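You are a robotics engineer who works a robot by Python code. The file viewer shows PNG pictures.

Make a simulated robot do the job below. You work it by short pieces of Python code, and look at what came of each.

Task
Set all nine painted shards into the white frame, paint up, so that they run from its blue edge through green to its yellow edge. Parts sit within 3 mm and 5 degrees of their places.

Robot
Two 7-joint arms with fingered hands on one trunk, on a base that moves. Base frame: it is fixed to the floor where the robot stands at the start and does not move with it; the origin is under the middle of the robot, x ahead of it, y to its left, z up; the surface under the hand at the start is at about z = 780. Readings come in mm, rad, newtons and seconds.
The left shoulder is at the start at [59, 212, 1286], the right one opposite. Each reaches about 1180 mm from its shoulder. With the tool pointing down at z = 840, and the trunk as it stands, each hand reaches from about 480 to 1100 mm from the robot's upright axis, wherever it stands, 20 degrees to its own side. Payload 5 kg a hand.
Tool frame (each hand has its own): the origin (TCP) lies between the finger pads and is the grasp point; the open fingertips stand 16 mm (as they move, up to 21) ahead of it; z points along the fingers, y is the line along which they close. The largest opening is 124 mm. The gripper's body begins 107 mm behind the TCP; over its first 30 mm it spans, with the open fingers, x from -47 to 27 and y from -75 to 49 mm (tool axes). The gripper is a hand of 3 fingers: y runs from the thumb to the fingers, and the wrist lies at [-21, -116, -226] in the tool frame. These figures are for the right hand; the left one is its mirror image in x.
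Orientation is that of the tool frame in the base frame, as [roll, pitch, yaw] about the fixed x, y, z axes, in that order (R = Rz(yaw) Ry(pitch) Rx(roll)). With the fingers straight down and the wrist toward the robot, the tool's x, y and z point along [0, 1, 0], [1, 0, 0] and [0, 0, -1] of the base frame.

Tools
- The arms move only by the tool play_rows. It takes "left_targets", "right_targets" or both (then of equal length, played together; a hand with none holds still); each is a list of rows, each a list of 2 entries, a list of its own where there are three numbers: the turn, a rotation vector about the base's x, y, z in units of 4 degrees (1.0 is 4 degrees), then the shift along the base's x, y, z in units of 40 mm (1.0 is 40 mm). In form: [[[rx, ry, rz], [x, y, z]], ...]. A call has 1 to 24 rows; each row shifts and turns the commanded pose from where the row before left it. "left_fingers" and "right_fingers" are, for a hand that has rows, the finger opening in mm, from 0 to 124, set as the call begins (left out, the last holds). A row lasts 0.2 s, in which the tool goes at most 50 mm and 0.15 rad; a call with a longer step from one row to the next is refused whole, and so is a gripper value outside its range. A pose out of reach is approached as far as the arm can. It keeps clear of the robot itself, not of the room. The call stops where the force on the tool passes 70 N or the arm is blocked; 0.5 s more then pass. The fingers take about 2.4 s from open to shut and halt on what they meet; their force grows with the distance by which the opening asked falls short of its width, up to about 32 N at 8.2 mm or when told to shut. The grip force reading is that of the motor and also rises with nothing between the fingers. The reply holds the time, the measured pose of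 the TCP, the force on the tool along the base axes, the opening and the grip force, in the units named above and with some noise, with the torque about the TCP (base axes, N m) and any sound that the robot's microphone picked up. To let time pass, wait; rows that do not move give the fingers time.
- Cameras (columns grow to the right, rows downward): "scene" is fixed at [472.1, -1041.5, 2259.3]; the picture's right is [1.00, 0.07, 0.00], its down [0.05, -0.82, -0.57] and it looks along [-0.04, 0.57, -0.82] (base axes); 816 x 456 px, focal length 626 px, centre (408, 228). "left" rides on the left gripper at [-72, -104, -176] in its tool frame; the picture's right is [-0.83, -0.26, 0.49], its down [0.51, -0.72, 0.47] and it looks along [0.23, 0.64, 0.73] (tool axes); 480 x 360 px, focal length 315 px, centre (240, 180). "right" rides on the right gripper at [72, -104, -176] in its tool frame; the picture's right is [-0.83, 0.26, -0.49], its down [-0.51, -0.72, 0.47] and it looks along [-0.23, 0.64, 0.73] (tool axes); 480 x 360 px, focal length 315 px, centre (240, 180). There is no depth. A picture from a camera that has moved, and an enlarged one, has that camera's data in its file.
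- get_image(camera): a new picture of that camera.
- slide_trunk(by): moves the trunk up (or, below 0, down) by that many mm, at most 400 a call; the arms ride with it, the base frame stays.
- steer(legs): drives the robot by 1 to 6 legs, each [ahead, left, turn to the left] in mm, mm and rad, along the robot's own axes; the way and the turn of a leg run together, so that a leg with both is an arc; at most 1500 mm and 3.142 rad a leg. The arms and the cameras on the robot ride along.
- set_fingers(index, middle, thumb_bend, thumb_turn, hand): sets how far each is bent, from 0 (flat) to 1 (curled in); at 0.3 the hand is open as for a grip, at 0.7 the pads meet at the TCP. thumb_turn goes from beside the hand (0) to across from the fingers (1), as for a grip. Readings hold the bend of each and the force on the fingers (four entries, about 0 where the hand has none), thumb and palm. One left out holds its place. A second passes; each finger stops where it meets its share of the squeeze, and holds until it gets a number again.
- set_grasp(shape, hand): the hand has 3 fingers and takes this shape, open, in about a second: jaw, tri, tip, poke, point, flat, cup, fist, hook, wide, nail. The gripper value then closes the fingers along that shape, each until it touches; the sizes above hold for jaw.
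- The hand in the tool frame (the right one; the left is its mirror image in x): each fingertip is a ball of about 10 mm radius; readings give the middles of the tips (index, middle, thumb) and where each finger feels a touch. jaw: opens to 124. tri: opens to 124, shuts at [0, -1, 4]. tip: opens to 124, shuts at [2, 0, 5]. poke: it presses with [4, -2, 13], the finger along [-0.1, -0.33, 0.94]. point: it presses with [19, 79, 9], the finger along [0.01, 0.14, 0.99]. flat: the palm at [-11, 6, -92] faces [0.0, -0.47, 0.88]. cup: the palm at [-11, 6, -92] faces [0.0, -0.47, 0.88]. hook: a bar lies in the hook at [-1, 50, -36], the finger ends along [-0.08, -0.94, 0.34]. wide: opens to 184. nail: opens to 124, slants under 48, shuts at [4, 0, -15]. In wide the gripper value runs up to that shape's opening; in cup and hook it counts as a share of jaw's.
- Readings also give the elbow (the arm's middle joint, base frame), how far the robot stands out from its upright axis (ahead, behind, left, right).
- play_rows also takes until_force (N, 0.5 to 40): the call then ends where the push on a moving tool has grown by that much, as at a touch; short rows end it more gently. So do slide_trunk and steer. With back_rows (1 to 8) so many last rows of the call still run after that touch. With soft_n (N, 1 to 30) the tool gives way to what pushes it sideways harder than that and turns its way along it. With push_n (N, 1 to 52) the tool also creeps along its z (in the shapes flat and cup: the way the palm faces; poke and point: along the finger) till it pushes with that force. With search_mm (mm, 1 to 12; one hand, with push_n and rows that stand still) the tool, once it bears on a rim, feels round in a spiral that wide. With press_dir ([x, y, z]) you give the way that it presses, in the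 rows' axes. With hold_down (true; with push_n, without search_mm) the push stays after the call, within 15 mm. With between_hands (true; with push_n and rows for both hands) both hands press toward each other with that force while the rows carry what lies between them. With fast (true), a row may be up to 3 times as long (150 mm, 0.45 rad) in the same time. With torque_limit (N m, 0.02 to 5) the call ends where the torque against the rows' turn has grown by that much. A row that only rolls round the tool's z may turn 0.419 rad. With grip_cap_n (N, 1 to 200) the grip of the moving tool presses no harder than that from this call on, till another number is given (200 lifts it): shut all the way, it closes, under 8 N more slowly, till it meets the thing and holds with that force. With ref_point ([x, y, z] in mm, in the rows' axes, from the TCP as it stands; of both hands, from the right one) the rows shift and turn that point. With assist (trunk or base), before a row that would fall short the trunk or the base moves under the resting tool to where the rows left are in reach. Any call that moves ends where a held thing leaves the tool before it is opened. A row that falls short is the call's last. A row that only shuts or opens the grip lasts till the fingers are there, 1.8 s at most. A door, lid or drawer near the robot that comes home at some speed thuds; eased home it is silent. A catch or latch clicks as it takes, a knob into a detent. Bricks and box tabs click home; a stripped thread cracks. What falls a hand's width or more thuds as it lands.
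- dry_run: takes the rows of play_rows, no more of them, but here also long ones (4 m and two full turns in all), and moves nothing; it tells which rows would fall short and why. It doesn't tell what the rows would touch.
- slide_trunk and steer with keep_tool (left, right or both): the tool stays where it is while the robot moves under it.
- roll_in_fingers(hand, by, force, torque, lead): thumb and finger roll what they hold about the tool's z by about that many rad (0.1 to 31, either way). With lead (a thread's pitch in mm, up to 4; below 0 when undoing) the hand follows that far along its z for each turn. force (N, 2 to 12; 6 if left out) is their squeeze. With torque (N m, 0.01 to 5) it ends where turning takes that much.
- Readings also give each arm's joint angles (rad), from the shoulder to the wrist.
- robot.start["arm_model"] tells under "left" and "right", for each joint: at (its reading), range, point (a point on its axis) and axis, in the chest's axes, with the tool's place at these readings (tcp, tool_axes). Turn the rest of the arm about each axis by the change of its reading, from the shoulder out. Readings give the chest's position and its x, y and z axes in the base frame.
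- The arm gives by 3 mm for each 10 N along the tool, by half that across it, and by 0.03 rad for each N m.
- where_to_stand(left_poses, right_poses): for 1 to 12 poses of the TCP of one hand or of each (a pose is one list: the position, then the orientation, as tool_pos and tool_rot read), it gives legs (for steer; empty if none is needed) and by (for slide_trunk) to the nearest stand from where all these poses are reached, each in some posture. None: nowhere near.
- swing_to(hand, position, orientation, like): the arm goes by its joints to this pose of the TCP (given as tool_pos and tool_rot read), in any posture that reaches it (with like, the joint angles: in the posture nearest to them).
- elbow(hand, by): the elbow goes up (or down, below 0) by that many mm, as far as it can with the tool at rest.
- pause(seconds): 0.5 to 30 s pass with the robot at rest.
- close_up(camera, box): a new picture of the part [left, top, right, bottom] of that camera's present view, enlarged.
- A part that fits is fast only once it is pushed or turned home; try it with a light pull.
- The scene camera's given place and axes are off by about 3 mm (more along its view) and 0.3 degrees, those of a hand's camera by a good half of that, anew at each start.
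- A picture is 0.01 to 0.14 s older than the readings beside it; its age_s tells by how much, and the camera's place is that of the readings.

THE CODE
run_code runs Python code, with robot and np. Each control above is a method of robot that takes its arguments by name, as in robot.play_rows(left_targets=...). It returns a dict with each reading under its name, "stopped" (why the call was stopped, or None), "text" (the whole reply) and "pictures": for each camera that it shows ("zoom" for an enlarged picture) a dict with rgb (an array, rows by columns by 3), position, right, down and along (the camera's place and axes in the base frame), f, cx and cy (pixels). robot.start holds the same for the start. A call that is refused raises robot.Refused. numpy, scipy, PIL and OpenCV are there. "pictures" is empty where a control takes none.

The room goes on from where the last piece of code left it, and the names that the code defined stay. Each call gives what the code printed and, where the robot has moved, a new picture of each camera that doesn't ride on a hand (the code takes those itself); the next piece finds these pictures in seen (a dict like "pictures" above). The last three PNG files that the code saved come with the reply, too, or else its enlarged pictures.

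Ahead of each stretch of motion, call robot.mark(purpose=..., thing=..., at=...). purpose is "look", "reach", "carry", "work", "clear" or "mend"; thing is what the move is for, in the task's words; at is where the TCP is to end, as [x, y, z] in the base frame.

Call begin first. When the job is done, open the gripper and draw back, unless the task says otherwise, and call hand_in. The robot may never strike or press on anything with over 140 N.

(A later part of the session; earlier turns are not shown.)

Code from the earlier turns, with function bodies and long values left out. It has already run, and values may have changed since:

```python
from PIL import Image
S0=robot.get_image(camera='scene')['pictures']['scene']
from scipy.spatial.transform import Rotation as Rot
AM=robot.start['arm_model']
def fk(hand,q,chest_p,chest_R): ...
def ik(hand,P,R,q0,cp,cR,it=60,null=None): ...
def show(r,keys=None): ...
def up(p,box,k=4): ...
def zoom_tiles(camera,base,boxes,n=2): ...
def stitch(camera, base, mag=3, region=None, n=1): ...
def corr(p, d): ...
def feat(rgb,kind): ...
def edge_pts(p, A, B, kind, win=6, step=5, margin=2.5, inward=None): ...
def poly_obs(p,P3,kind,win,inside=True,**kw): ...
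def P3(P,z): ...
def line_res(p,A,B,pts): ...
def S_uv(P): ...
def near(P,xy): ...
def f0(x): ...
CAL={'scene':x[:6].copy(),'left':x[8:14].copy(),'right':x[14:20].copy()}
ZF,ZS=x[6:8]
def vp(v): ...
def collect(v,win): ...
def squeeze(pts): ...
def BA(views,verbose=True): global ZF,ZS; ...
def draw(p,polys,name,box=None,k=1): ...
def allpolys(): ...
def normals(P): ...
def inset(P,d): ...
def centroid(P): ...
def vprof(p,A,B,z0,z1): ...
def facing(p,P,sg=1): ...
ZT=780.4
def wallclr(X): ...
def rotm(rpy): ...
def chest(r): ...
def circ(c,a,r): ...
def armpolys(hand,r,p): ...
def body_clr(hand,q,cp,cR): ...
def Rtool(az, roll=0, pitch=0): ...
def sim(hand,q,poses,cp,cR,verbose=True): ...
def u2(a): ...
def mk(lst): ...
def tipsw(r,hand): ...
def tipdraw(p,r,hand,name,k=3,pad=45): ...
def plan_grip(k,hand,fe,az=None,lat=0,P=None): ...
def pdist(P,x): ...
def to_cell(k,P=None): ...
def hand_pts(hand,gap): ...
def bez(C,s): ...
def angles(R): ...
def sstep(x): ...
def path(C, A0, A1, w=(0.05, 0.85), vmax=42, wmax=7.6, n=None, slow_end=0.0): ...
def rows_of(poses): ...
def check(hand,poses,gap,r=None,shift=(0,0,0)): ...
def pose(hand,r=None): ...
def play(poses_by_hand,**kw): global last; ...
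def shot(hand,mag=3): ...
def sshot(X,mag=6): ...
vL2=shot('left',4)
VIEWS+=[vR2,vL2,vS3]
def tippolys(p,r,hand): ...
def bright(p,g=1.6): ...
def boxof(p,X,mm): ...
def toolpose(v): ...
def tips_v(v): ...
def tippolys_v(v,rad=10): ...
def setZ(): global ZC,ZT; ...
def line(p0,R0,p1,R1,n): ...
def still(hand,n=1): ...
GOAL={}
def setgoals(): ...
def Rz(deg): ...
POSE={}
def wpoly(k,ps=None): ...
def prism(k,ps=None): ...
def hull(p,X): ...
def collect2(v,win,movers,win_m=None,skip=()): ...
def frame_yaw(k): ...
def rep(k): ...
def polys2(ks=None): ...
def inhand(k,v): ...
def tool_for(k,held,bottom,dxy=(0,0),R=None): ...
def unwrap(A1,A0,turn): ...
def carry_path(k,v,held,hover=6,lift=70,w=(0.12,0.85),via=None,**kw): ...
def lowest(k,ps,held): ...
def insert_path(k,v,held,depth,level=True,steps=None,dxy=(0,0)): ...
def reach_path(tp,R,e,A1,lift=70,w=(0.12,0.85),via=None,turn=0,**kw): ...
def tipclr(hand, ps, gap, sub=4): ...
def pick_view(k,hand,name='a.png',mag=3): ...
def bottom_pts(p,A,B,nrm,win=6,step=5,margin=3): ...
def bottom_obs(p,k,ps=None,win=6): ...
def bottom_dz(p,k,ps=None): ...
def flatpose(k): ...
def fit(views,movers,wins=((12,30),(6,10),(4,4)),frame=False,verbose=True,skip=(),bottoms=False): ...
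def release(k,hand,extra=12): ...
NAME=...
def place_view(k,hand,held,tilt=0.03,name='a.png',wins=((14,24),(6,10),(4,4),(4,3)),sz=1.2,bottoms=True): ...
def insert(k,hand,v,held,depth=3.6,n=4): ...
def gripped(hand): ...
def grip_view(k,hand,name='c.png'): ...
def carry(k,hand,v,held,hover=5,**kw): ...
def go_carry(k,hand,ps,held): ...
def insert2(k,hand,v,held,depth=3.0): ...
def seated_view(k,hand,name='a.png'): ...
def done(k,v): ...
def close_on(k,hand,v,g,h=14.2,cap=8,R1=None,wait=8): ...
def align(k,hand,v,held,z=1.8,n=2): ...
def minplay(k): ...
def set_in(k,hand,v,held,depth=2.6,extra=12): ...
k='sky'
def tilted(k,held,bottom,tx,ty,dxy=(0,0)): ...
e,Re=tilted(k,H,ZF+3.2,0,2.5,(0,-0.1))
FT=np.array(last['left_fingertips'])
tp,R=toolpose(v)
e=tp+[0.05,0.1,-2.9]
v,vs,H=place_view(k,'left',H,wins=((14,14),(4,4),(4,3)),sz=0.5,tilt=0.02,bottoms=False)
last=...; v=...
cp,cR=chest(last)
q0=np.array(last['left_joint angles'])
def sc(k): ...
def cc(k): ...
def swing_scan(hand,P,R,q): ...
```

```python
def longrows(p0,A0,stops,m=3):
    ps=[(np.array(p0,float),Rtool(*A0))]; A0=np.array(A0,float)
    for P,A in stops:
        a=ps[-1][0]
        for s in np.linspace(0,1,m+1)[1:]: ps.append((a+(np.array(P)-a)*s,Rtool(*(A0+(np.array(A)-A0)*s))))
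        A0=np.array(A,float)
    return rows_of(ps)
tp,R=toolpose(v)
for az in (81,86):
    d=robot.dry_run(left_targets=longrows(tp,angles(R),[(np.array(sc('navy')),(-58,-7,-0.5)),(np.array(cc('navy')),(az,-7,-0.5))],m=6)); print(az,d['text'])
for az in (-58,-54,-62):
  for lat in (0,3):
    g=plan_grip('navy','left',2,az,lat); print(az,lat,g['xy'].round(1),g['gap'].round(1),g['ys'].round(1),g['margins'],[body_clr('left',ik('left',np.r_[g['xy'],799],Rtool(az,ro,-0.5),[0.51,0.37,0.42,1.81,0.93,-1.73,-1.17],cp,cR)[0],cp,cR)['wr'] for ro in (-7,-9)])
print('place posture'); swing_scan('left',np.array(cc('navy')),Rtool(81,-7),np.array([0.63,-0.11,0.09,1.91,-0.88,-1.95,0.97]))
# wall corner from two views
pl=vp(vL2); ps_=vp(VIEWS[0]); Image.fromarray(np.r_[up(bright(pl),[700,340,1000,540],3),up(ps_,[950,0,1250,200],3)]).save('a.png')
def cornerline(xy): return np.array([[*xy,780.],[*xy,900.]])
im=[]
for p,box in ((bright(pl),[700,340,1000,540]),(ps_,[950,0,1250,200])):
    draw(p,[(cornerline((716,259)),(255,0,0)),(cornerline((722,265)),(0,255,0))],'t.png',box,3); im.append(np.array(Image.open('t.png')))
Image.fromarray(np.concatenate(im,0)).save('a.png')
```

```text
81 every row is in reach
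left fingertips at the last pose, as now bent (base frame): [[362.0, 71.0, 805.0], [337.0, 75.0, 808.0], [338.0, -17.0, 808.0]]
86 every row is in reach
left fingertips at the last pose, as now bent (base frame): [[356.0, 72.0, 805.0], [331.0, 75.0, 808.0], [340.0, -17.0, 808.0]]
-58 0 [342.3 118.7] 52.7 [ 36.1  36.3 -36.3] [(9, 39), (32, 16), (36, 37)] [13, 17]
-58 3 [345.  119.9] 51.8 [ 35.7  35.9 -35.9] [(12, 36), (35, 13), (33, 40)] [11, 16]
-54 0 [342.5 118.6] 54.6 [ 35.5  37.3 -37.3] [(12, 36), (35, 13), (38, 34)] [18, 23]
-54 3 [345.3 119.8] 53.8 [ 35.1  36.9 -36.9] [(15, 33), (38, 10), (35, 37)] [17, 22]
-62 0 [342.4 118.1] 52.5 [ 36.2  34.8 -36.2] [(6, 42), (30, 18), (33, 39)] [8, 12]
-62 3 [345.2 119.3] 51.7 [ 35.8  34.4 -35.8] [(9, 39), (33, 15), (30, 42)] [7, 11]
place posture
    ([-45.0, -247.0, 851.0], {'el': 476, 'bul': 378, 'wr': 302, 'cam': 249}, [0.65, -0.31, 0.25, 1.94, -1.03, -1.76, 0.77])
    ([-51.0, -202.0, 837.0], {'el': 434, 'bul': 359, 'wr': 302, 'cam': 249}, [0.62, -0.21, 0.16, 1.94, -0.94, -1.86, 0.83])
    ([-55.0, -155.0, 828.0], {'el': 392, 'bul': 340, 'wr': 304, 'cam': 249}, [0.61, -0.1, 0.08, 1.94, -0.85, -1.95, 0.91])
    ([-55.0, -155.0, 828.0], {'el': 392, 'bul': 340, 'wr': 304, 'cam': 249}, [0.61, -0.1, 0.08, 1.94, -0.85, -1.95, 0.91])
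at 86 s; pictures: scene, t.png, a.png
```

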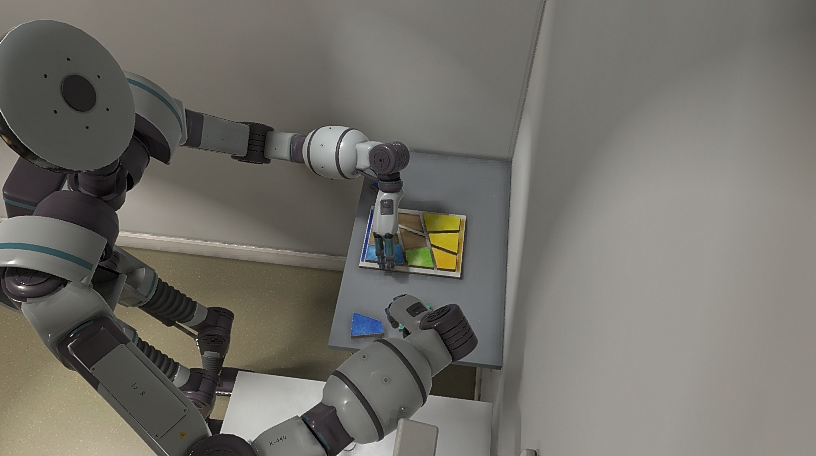

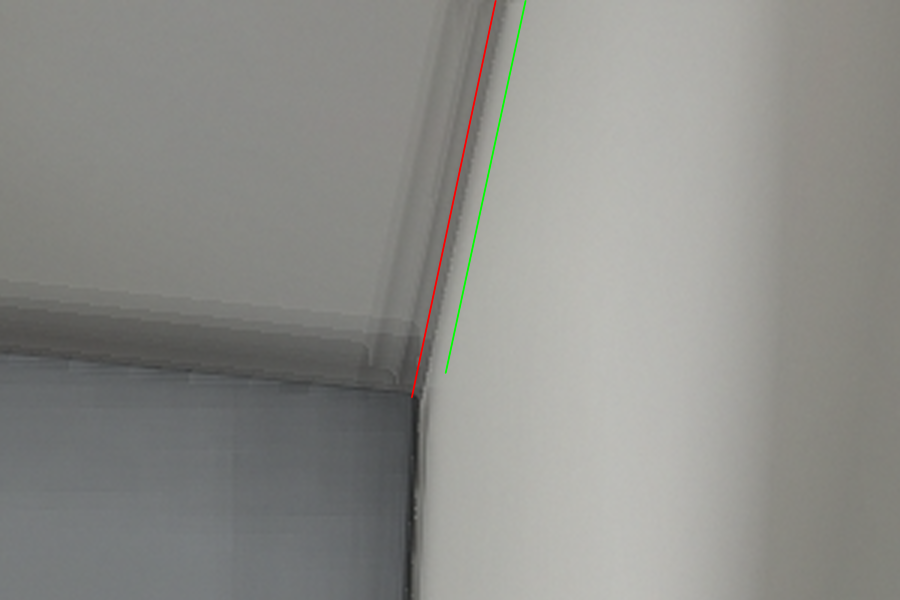

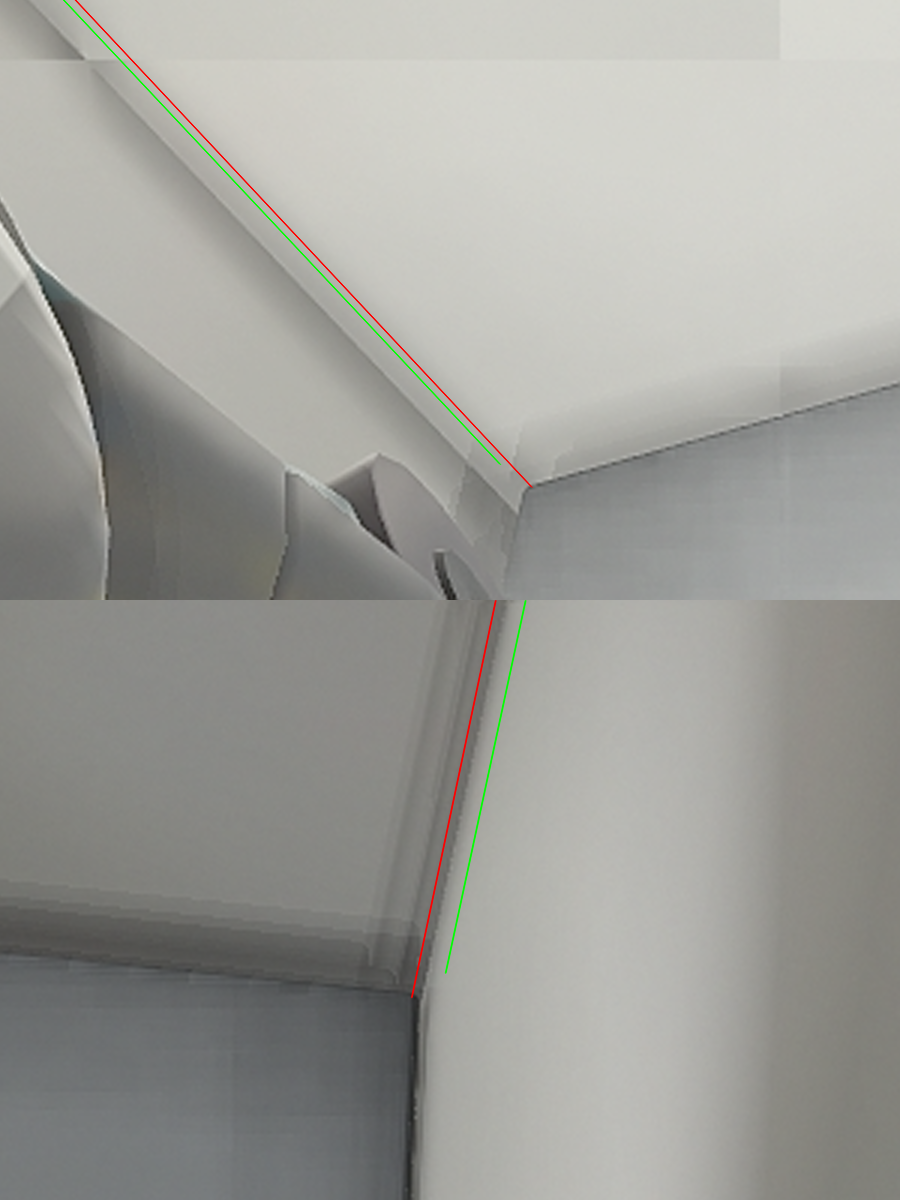

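```python
tp,R=toolpose(v); e=np.array([353,-50,862.])
ps=path([tp,tp+[0,0,45],e],angles(R),(-72,-4,-1.5),w=(0.3,1.0),vmax=30); check('left',ps,80)
robot.mark(purpose='reach',thing=NAME['navy'],at=[342,119,799])
r=play({'left':ps}); print(r['stands out'])
r=robot.elbow(hand='left',by=-85); last=r; show(r,['time','left_tool','left_joint','left_elbow','stands']); print([l for l in last['text'].split('\n') if not l.startswith(('right_','left_','trunk travel','robot x','stands out','chest'))])
```

```text
left rows 6 max step 19.1 4.8 err 0 {'el': 41, 'bul': 90, 'wr': 157, 'cam': 235, 'hand': 244} elbow [-75. 189. 928.] [ 0.61  0.68 -0.12  1.95  1.24 -1.5  -0.84]
left pos [352.2 -50.  860.7] err [-0.8  0.  -1.3] ang [-72.1  -3.8  -1.4] rot err [ 0.04  0.18 -0.06] F [-0.9, 1.5, -0.3] gap 73.4 grip 0.1
   tips [[-8.6, 65.3, 4.8], [15.9, 66.2, 6.0], [0.9, -22.6, 2.9]] bend [0.34, 0.33, 0.48, 1.0] ff [0.1, 0.0, 0.1, 0.1, 0.1, 0.0] elbow [-75.5, 185.8, 930.9] q [0.609, 0.679, -0.115, 1.944, 1.244, -1.499, -0.845]
stopped: None ['time: 88.2', "left joints allow a turn about the tool's z of: [2.793, -3.316]"]
[841.0, 260.0, 600.0, 588.0]
stopped: None
  time 89.8
  left_tool_pos [352.4, -49.9, 860.7]
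  left_tool_rot [3.112, -0.07, 0.312]
  left_joint angles [0.634, 0.237, 0.222, 1.943, 0.918, -1.92, -1.072]
  left_elbow [-50.0, 10.8, 845.1]
  stands out [841.0, 260.0, 484.0, 588.0]
['time: 89.8']
at 90 s; pictures: scene
```

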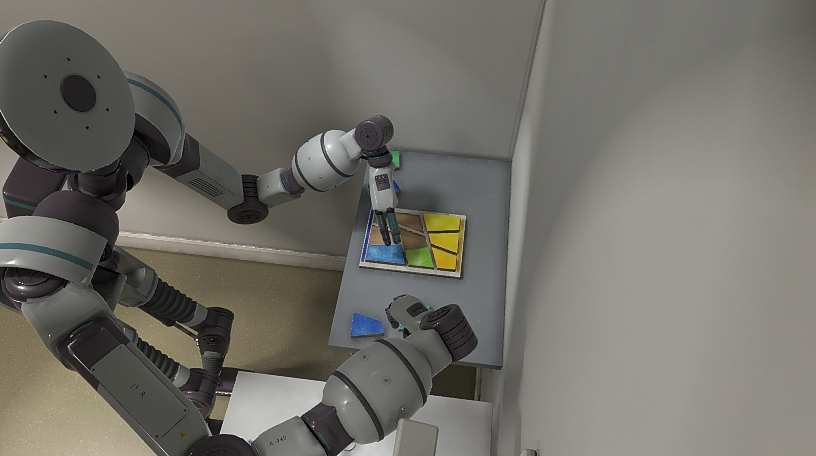

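```python
gN=plan_grip('navy','left',2,-58,1.5); print(gN)
v=shot('left',3); fit([v],{},wins=((14,14),(4,4)))
tp,R=toolpose(v); eN=np.r_[gN['xy'],ZT+14.3+4.6]; e=eN+[0,-14,30]
ps=path([tp,(tp+e)/2+[0,20,14],e],angles(R),(-58,-6,-0.6),w=(0,0.6),vmax=34,slow_end=1); check('left',ps,68); print(tipclr('left',ps,68))
robot.mark(purpose='reach',thing=NAME['navy'],at=eN.tolist())
r=play({'left':ps},left_fingers=68); print(r['stands out'],body_clr('left',r['left_joint angles'],*chest(r)))
v=pick_view('navy','left')
AB=stitch('scene',S0,4,(250,60,450,200)); p=corr(AB,CAL['scene'])
draw(p,[(np.array([[x,266+(718.5-x)*0.0626,z] for x,z in [(100,780),(400,780),(400,1025),(100,1025)]]),(0,255,255))]+armpolys('left',last,p)[:4],'b.png',[0,0,816,560])
```

```text
{'k': 'navy', 'hand': 'left', 'az': -58, 'xy': array([343.64943085, 119.25540767]), 'gap': np.float64(52.22551873168021), 'ys': array([ 35.93615589,  36.11275937, -36.11275937]), 'margins': [(11, 38), (34, 14), (34, 38)]}
  left 0 edges; d [0. 0. 0.] [0. 0. 0.] movers [] bad []
left rows 9 max step 26.5 4.1 err 0 {'el': 170, 'bul': 61, 'wr': 23, 'cam': 119, 'hand': 95} elbow [-88.  60. 851.] [ 0.56  0.33  0.44  1.85  0.91 -1.81 -1.14]
{}
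left pos [342.9 105.9 827.5] err [-0.7  0.6 -1.3] ang [-58.   -6.   -0.7] rot err [-0.05 -0.05  0.02] F [1.0, 0.0, -0.1] gap 67.7 grip 0.2
   tips [[-7.7, 43.8, 5.4], [14.8, 43.9, 4.9], [-0.1, -43.9, 4.0]] bend [0.48, 0.48, 0.48, 1.0] ff [0.0, 0.1, 0.1, 0.0, 0.2, 0.0] elbow [-117.9, 127.1, 872.7] q [0.49, 0.487, 0.326, 1.848, 1.045, -1.665, -1.038]
stopped: None ['time: 92.0', "left joints allow a turn about the tool's z of: [2.793, -5.411]"]
[841.0, 260.0, 614.0, 587.0] {'el': 108, 'bul': 35, 'wr': 23, 'cam': 118}
  left 34 edges; d [-1.5 -0.2  1.3] [-0.6  0.2 -0.8] movers [('na0', 28, 0.3), ('na1', 50, 0.2), ('na2', 29, 0.2)] bad []
  scene 14 edges; d [0. 0. 0.] [0. 0. 0.] movers [('na0', 15, 0.3), ('na1', 22, 0.2)] bad []
  navy pos [341.22 120.35 796.05] off [  1.03 112.64] yaw -144.67 tilt [-0.02  0.01] bottoms-rim [-12.7 -12.7 -12.7 -12.7] play [100.27, -39.05, -115.4, -29.78] sd [0.09 0.07 0.05] [0.06 0.06 0.11]
  tool [343.8 105.3 829. ] [-57.9  -6.   -0.5] tips above table [43.3 46.2 44.7]
at 92 s; pictures: scene, a.png, b.png
```

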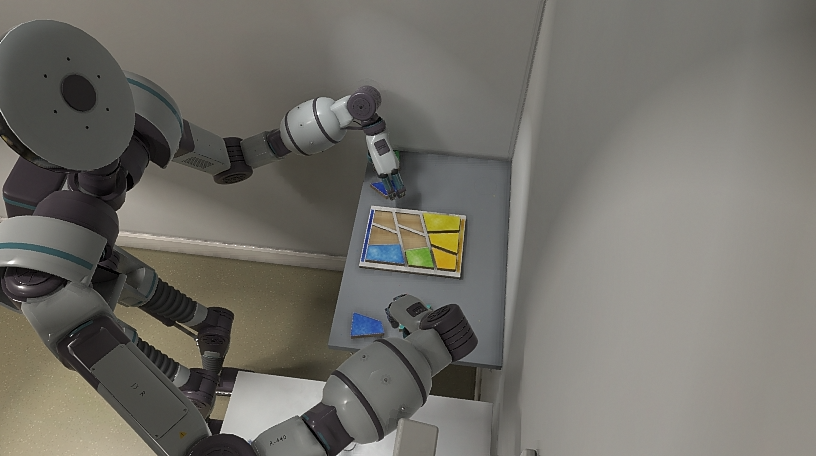

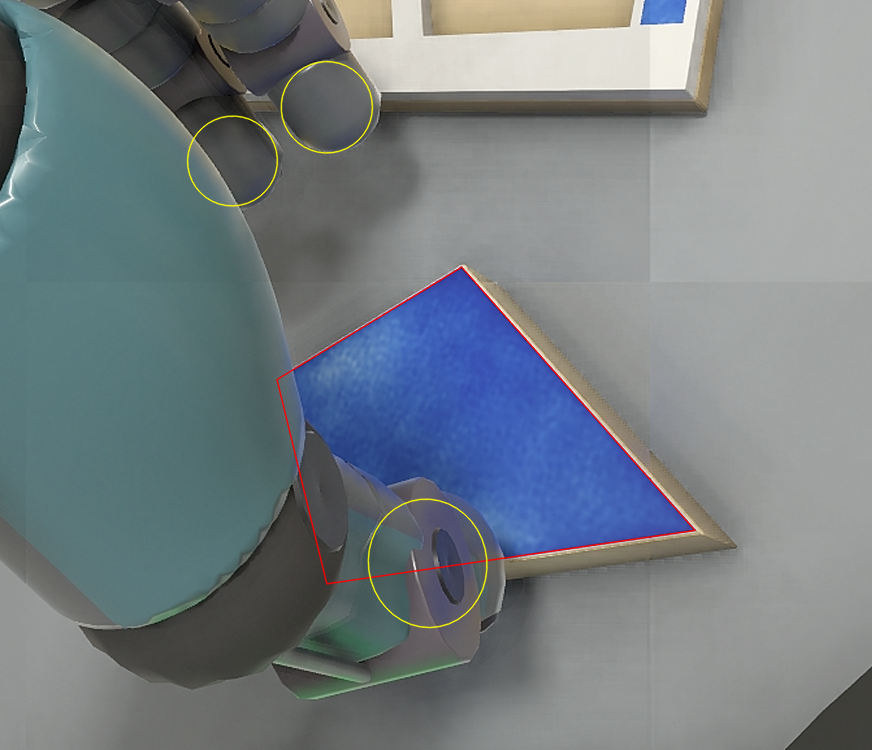

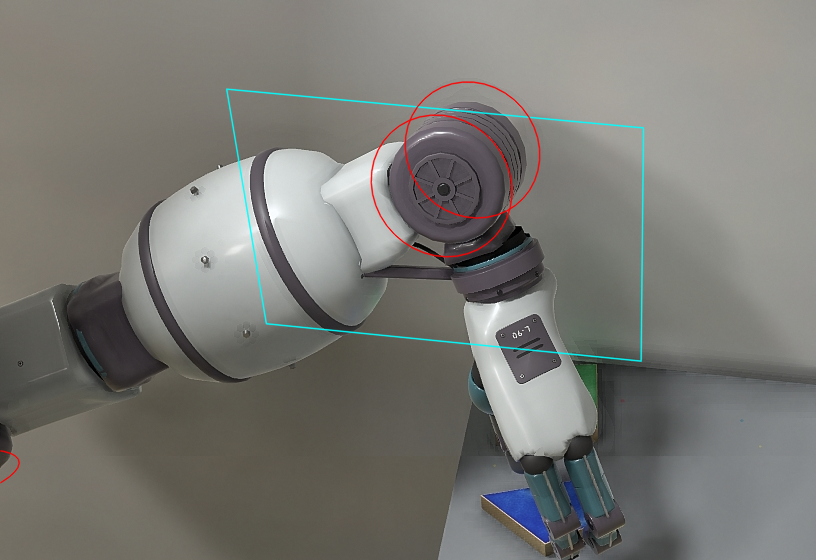

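```python
tp,R=toolpose(v); R1=Rtool(-58,-6,-0.6); e=eN+[0,0,0.8]
ps=path([tp,e+[0,-1,27],e+[0,0,24],e],angles(R),(-58,-6,-0.6),vmax=9,slow_end=0.5); print(len(ps),tipclr('left',ps,68))
r=play({'left':ps}); print(r['stands out'],body_clr('left',r['left_joint angles'],*chest(r)))
v=pick_view('navy','left')
```

```text
8 {'navy': 7.5}
left pos [345.5 118.3 798.9] err [ 1.9 -1.  -0.7] ang [-58.   -6.   -0.6] rot err [ 0.   -0.02  0.03] F [-0.2, 0.0, 0.7] gap 67.8 grip 0.0
   tips [[-7.7, 43.8, 5.4], [14.8, 43.9, 4.9], [-0.1, -43.9, 4.0]] bend [0.48, 0.48, 0.48, 1.0] ff [0.0, 0.0, 0.1, 0.0, 0.0, 0.0] elbow [-123.1, 121.8, 869.7] q [0.476, 0.48, 0.33, 1.792, 1.037, -1.628, -1.1]
stopped: None ['time: 93.7', "left joints allow a turn about the tool's z of: [2.618, -5.411]"]
[841.0, 260.0, 624.0, 588.0] {'el': 111, 'bul': 29, 'wr': 10, 'cam': 105}
  left 33 edges; d [-0.7 -0.2  0.7] [-1.5  0.7  0.1] movers [('na0', 42, 0.2), ('na1', 50, 0.2), ('na2', 25, 0.1)] bad []
  scene 15 edges; d [0. 0. 0.] [0. 0. 0.] movers [('na0', 17, 0.3), ('na1', 22, 0.2), ('na2', 5, 0.2)] bad []
  navy pos [341.21 120.34 796.04] off [  1.02 112.63] yaw -144.63 tilt [-0.03  0.03] bottoms-rim [-12.7 -12.7 -12.7 -12.7] play [100.26, -39.05, -115.4, -29.79] sd [0.09 0.07 0.05] [0.06 0.06 0.11]
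  tool [345.6 118.  799.1] [-57.9  -6.1  -0.5] tips above table [13.3 16.2 14.8]
at 94 s; pictures: scene, a.png
```

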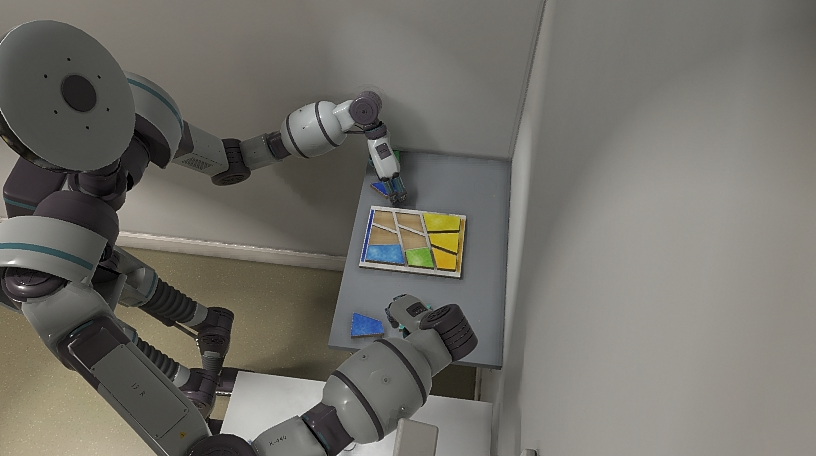

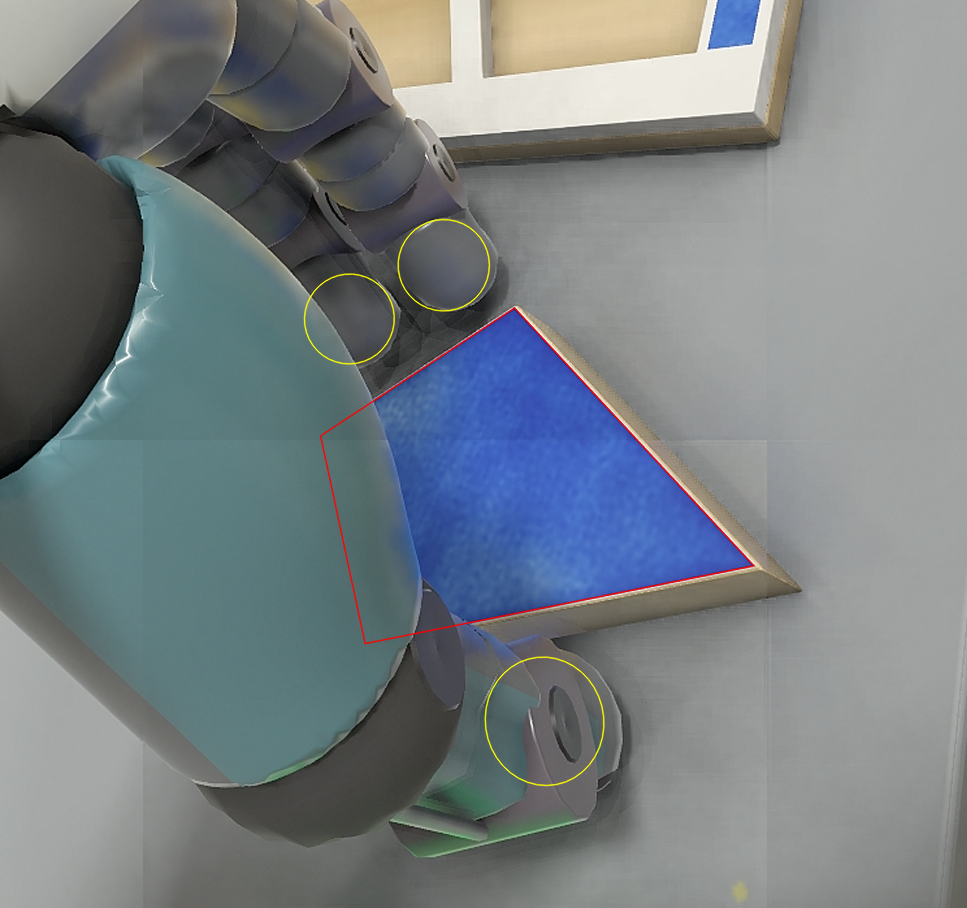

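```python
tp,R=toolpose(v); e=tp+[0,0,-0.3]
r=play({'left':[(tp,R)]+[(e,R)]*9},left_fingers=0,grip_cap_n=8)
v,HELD=grip_view('navy','left')
ps=carry('navy','left',v,HELD,lift=55,vmax=36,wmax=8.0,w=(0.07,0.93))
```

```text
left pos [345.5 118.3 798.9] err [-0.1  0.3  0.1] ang [-58.   -6.   -0.6] rot err [-0.14 -0.01 -0.07] F [0.0, 0.4, 0.6] gap 47.6 grip 7.6
   tips [[-7.6, 32.2, 5.0], [15.3, 32.0, 4.3], [0.4, -36.5, 3.7]] bend [0.56, 0.56, 0.54, 1.0] ff [4.8, 2.3, 0.0, 0.0, 6.9, 0.0] elbow [-123.1, 121.8, 869.7] q [0.476, 0.48, 0.33, 1.792, 1.037, -1.628, -1.1]
stopped: None ['time: 96.3', "left joints allow a turn about the tool's z of: [2.618, -5.411]"]
  left 33 edges; d [-0.8 -0.2  0.6] [-1.8  0.8  0.1] movers [('na0', 44, 0.1), ('na1', 66, 0.1), ('na2', 25, 0.1)] bad []
  scene 14 edges; d [0. 0. 0.] [0. 0. 0.] movers [('na0', 16, 0.1), ('na1', 23, 0.2)] bad []
  navy pos [340.37 119.31 796.48] off [  0.22 111.59] yaw -142.25 tilt [-0.11  0.44] bottoms-rim [-12.5 -12.4 -12.  -12.1] play [99.41, -38.68, -114.88, -30.74] sd [0.1  0.07 0.12] [0.28 0.23 0.1 ]
  held [-4.  -3.8  2.3] tips above table [13.8 16.9 15.4] touch [[-9.5, 24.8, 4.8], [14.8, 24.5, 4.9], [-2.4, -28.3, 3.5]]
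left rows 22 max step 10.6 7.7 err 0 {'el': 109, 'bul': 29, 'wr': 11, 'cam': 107, 'hand': 82} elbow [ -48. -203.  837.] [ 0.63 -0.21  0.17  1.95 -0.96 -1.88  0.87]
[(342, 118, 780), (342, 118, 789), (342, 115, 799), (342, 111, 808), (342, 105, 814), (341, 99, 818), (341, 93, 821), (341, 87, 824), (341, 81, 826), (341, 75, 827), (341, 69, 828), (341, 63, 829), (341, 57, 830), (341, 51, 830), (341, 44, 830), (342, 38, 829), (342, 32, 828), (342, 25, 826), (342, 18, 822), (342, 12, 817), (342, 9, 810), (342, 7, 802), (342, 7, 797)]
every row is in reach
at 96 s; pictures: scene, c.png
```

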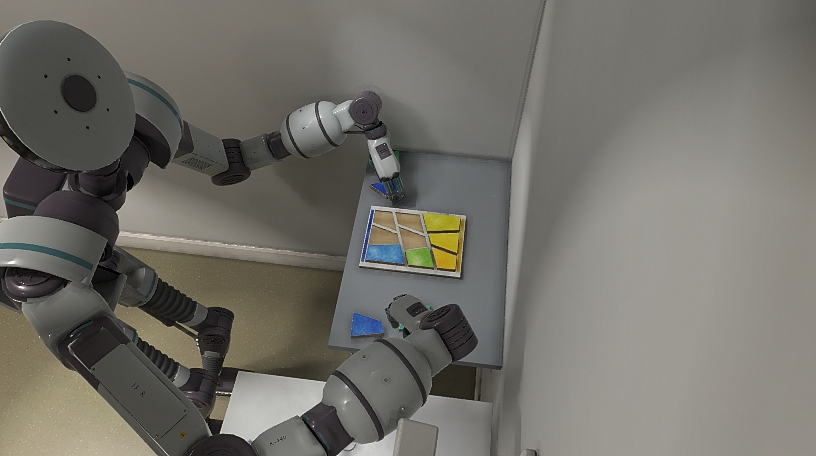

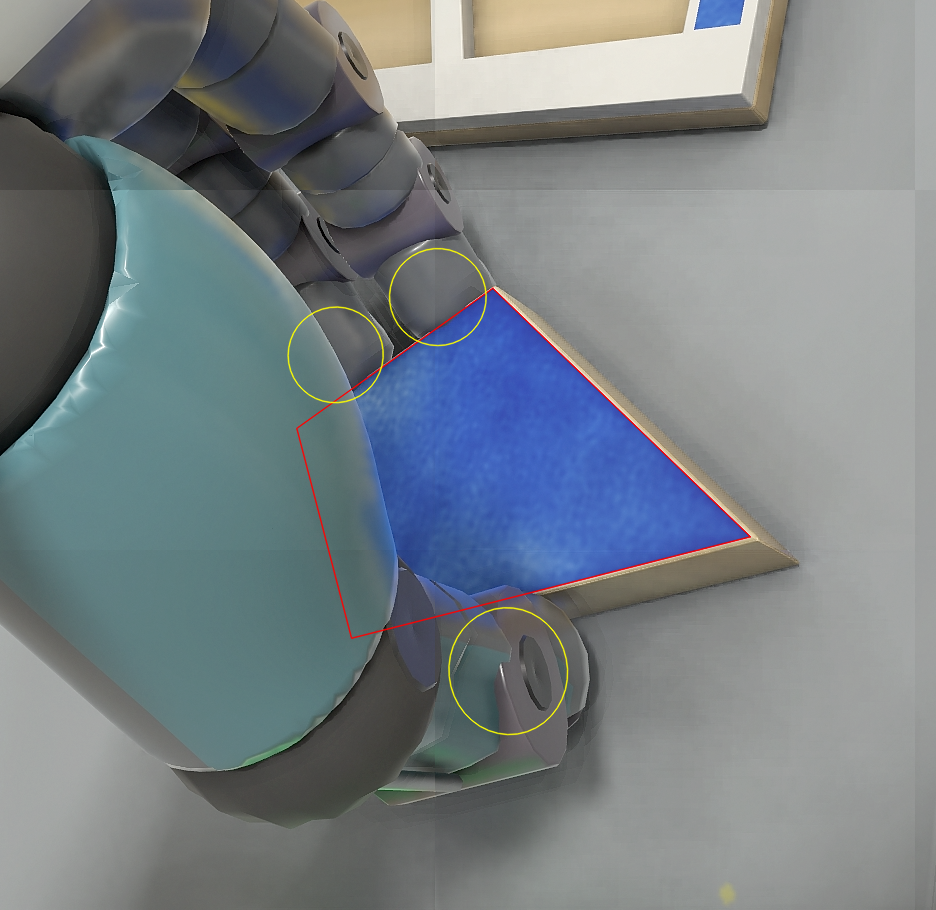

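```python
v,vs,H2=go_carry('navy','left',ps,HELD)
```

```text
left pos [341.   13.1 816.2] err [ 0.1  3.3 -0.2] ang [84.2 -6.1 -0.1] rot err [ 0.09 -0.16 -0.14] F [0.7, 0.4, -0.8] gap 47.7 grip 8.2
   tips [[-7.6, 32.2, 5.0], [15.3, 32.0, 4.3], [-0.6, -36.5, 3.2]] bend [0.56, 0.56, 0.54, 1.0] ff [5.1, 2.1, 0.0, 0.1, 7.1, 0.1] elbow [-56.2, -130.2, 824.1] q [0.611, -0.047, 0.051, 1.948, -0.806, -2.004, 0.986]
stopped: None ['time: 101.2', "left joints allow a turn about the tool's z of: [5.236, -0.698]"]
[[-9.4, 25.7, 4.1], [15.3, 23.8, 4.6], [-3.0, -27.5, 2.7]]
  left 17 edges; d [-0.  -0.5  0.6] [-0.8 -0.6 -0.7] movers [('na0', 42, 0.1), ('na1', 66, 0.2), ('na2', 23, 0.2), ('naB0', 44, 0.3)] bad [('lemon', 3, 1.7)]
  scene 34 edges; d [0. 0. 0.] [0. 0. 0.] movers [('na0', 17, 0.3), ('na1', 18, 0.6)] bad []
  navy pos [343.76   6.57 813.9 ] off [-0.63  0.79] yaw 0.53 tilt [0.52 0.49] bottoms-rim [5.6 5.1 4.8 5.2] play [1.36, 1.02, 0.13, 0.13] sd [0.1  0.17 0.25] [0.16 0.33 0.12]
  tool [340.1  11.1 816.1] held shift [-0.39 -0.25 -0.53] [ 0.76  0.55 -0.5 ] tips-rim [17.8 21.  20.1]
at 101 s; pictures: scene, a.png, b.png
```

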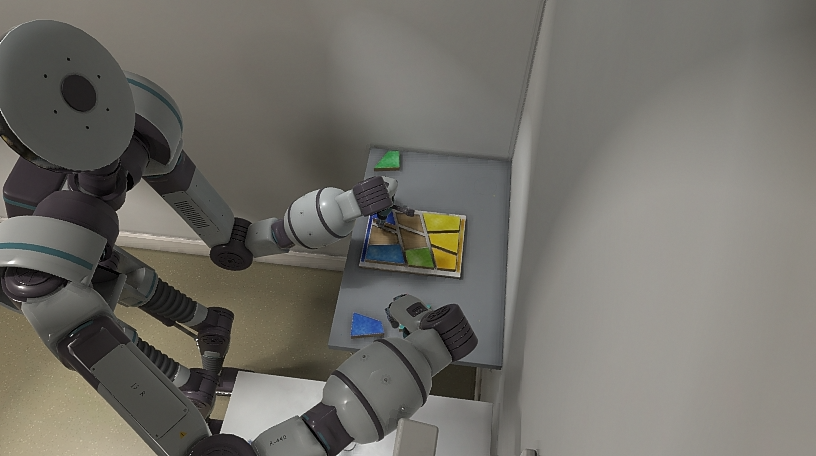

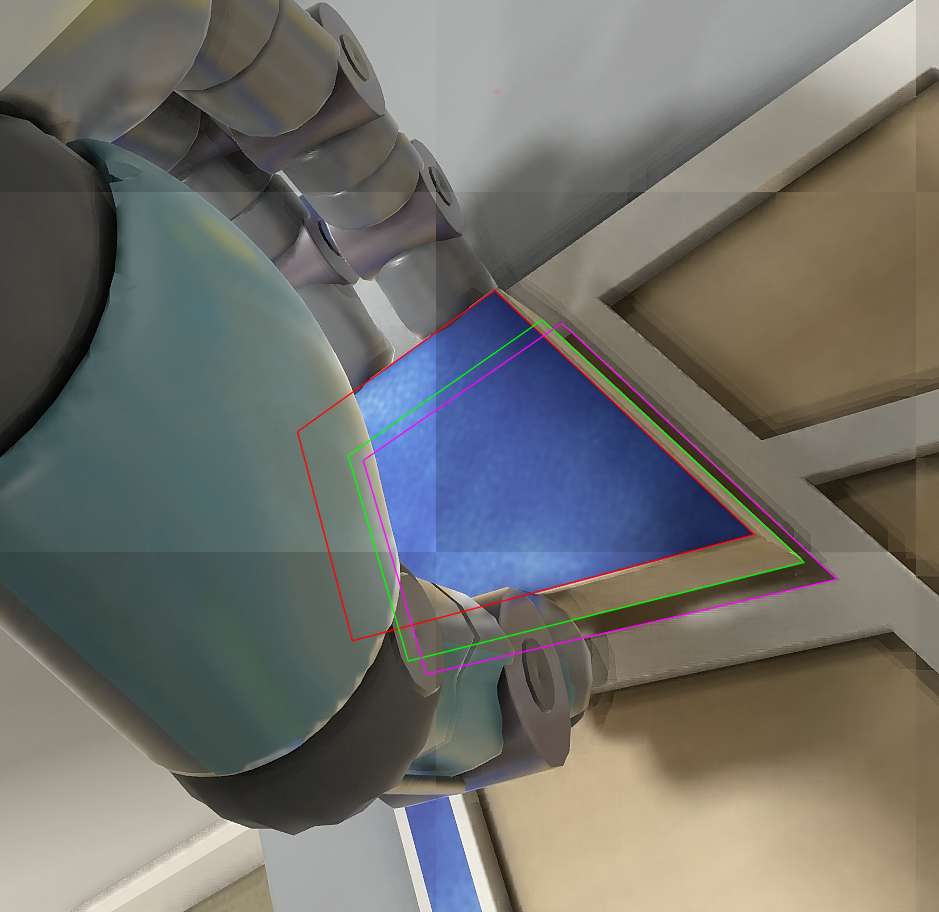

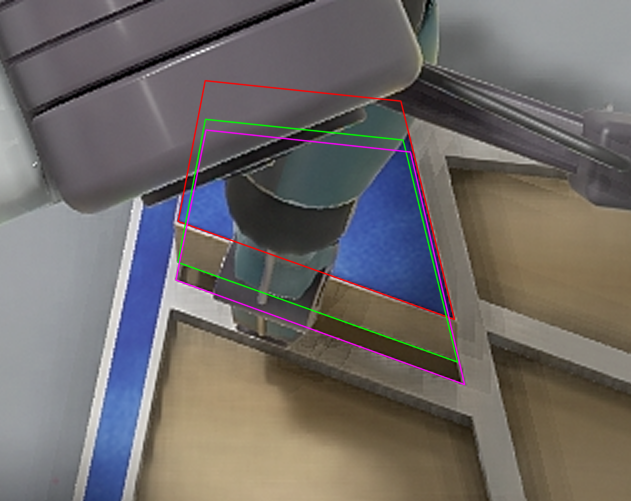

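```python
def dip_in(k,hand,v,H,tx,ty,z1,z2,dxy=(0,0),extra=12):
    tp,R=toolpose(v); e,Re=tilted(k,H,ZF+z1,tx,ty,dxy)
    robot.mark(purpose='carry',thing=NAME[k],at=(e+[0,0,z2-z1]).tolist())
    r=play({hand:line(tp,R,e,Re,2)})
    v,vs,H=place_view(k,hand,H,wins=((14,14),(4,4),(4,3)),sz=0.5,tilt=0.01,bottoms=False)
    if minplay(k)<-0.1: return v,H,False
    tp,R=toolpose(v); e,Re=tilted(k,H,ZF+z2,tx,ty,dxy); FT=np.array(last[hand+'_fingertips']); print('  tips will be',((e+FT@Re.T)[:,2]-ZF).round(1))
    r=play({hand:[(tp,R),(e+[0,0,(z1-z2)*0.65],Re),(e+[0,0,(z1-z2)*0.25],Re),(e,Re)]})
    v,vs,H=place_view(k,hand,H,wins=((14,14),(4,4),(4,3)),sz=0.5,tilt=0.01,bottoms=False)
    if minplay(k)<0.2: return v,H,False
    v=release(k,hand,extra); ok=(prism(k)[4:,2]-ZF).max()<-3.5
    if ok: done(k,v)
    return v,H,ok
k='navy'; v,H,ok=dip_in(k,'left',v,H2,0,-2.2,3.2,-0.8); print(ok)
```

```text
left pos [338.3  10.9 813.4] err [-2.2  1.5 -0.9] ang [84.  -5.7 -2.6] rot err [-0.35 -0.15  0.02] F [-0.5, -0.3, -0.3] gap 47.6 grip 8.2
   tips [[-7.6, 32.2, 5.0], [15.3, 32.0, 4.3], [-0.6, -36.5, 3.2]] bend [0.56, 0.56, 0.54, 1.0] ff [5.0, 2.3, 0.0, 0.0, 7.1, 0.2] elbow [-60.7, -123.9, 824.9] q [0.593, -0.028, 0.012, 1.95, -0.817, -1.995, 1.016]
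stopped: None ['time: 101.9', "left joints allow a turn about the tool's z of: [5.411, -0.698]"]
  left 18 edges; d [-0.6  0.1 -1.2] [ 0.8  0.7 -1.5] movers [('na0', 44, 0.2), ('na1', 66, 0.2), ('na2', 24, 0.1)] bad [('lemon', 3, 1.5), ('sky', 1, 2.9)]
  scene 33 edges; d [0. 0. 0.] [0. 0. 0.] movers [('na0', 15, 0.3), ('na1', 16, 0.6)] bad []
  navy pos [342.82   4.85 811.71] off [-1.34 -0.23] yaw -0.05 tilt [-0.26 -1.93] bottoms-rim [2.4 1.9 4.  3.9] play [0.36, 2.4, 1.36, -0.28] sd [0.1  0.2  0.31] [0.22 0.34 0.12]
  tool [339.1   9.2 814.2] held shift [0.02 0.04 0.11] [-0.15 -0.11  0.06] tips-rim [17.3 20.2 16.7]
False
at 102 s; pictures: scene, a.png, b.png
```

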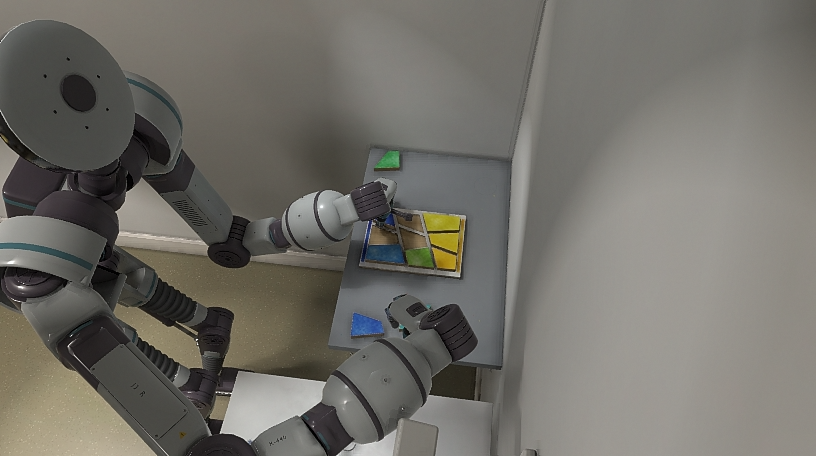

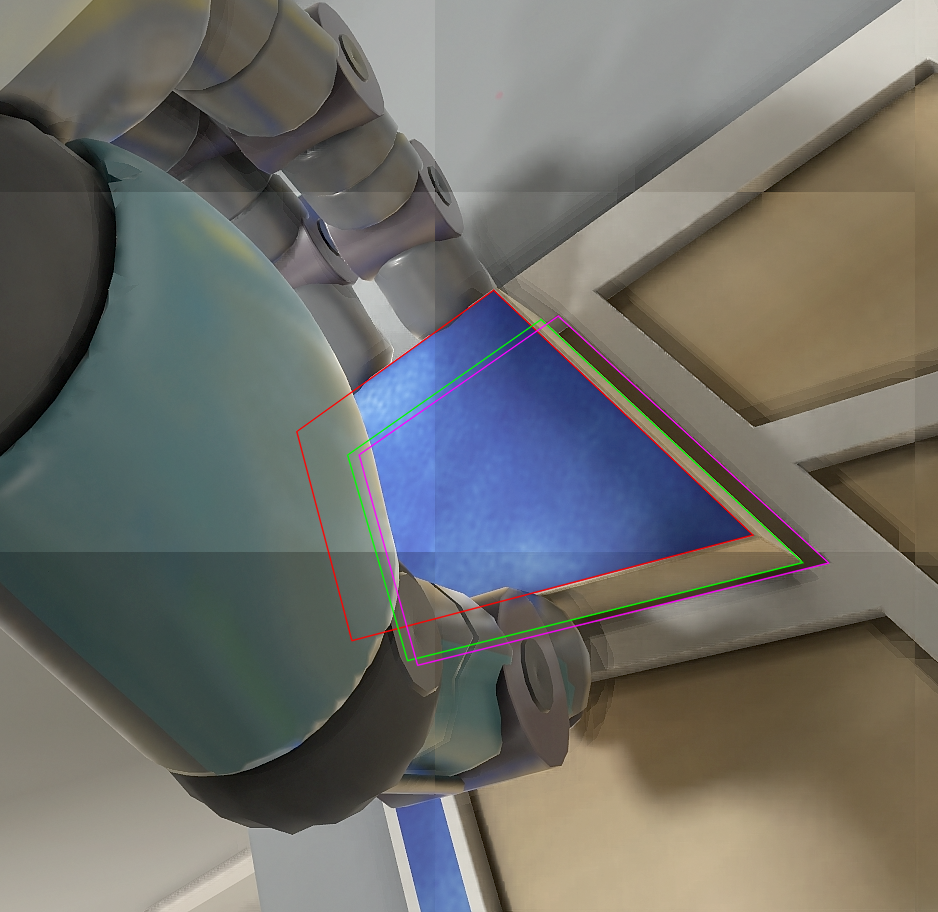

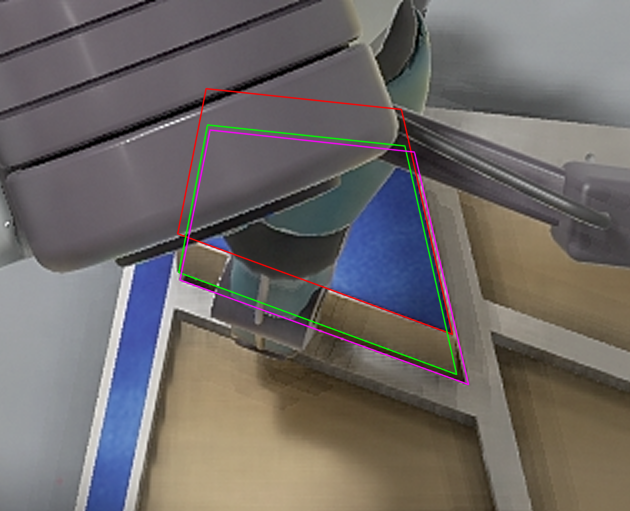

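```python
v,H,ok=dip_in(k,'left',v,H,-0.25,-1.95,2.2,-0.8); print(ok)
```

```text
left pos [341.1   9.5 813.4] err [0.6 0.  0. ] ang [83.9 -5.6 -2.6] rot err [-0.04 -0.13 -0.11] F [-1.7, 0.0, -0.1] gap 47.5 grip 7.7
   tips [[-7.6, 32.2, 5.0], [15.3, 32.0, 4.3], [-0.6, -35.8, 3.2]] bend [0.56, 0.56, 0.54, 1.0] ff [5.1, 2.5, 0.1, 0.0, 7.3, 0.0] elbow [-63.6, -124.6, 822.8] q [0.595, -0.028, 0.016, 1.944, -0.815, -1.991, 1.018]
stopped: None ['time: 102.4', "left joints allow a turn about the tool's z of: [5.236, -0.698]"]
  left 18 edges; d [ 0.6  0.7 -0.1] [-0.5 -0.4 -1.8] movers [('na0', 43, 0.2), ('na1', 66, 0.2), ('na2', 24, 0.1)] bad [('lemon', 0, 2.8), ('lemon', 3, 1.4)]
  scene 33 edges; d [0. 0. 0.] [0. 0. 0.] movers [('na0', 15, 0.4), ('na1', 17, 0.7)] bad []
  navy pos [344.41   5.04 810.49] off [ 0.26 -0.02] yaw -0.22 tilt [-0.28 -1.95] bottoms-rim [1.2 0.6 2.8 2.6] play [0.95, 0.74, 0.96, 1.26] sd [0.1  0.21 0.31] [0.22 0.34 0.12]
  tool [340.8   9.4 813. ] held shift [ 0.08 -0.    0.04] [-0.14 -0.04  0.19] tips-rim [16.  19.  15.6]
  tips will be [13.5 16.5 13. ]
left pos [340.9   9.2 812.2] err [ 0.3 -0.2  1.8] ang [83.9 -5.6 -2.6] rot err [ 0.07 -0.18 -0.31] F [0.6, 0.2, -0.2] gap 47.5 grip 8.4
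   tips [[-7.6, 32.2, 5.0], [15.3, 32.0, 4.3], [-0.6, -35.8, 3.2]] bend [0.56, 0.56, 0.54, 1.0] ff [5.2, 2.6, 0.0, 0.1, 7.3, 0.0] elbow [-64.4, -120.8, 825.0] q [0.595, -0.021, 0.007, 1.943, -0.808, -1.997, 1.026]
stopped: None ['time: 103.3', "left joints allow a turn about the tool's z of: [5.411, -0.698]"]
  left 19 edges; d [ 0.7  0.1 -0.4] [-0.7  1.4 -1.9] movers [('na0', 42, 0.2), ('na1', 66, 0.2), ('na2', 23, 0.1)] bad [('lemon', 0, 2.8), ('lemon', 3, 1.5), ('sky', 1, 2.6)]
  scene 33 edges; d [0. 0. 0.] [0. 0. 0.] movers [('na0', 15, 0.4), ('na1', 17, 0.5)] bad []
  navy pos [344.35   4.17 808.69] off [ 0.24 -0.89] yaw -0.19 tilt [-0.42 -1.99] bottoms-rim [-0.7 -1.1  1.   0.8] play [0.15, 1.01, 1.84, 1.31] sd [0.09 0.2  0.3 ] [0.22 0.34 0.12]
  tool [340.8   8.5 811.2] held shift [0.06 0.07 0.07] [-0.02 -0.15 -0.06] tips-rim [14.3 17.3 13.8]
False
at 103 s; pictures: scene, a.png, b.png
```

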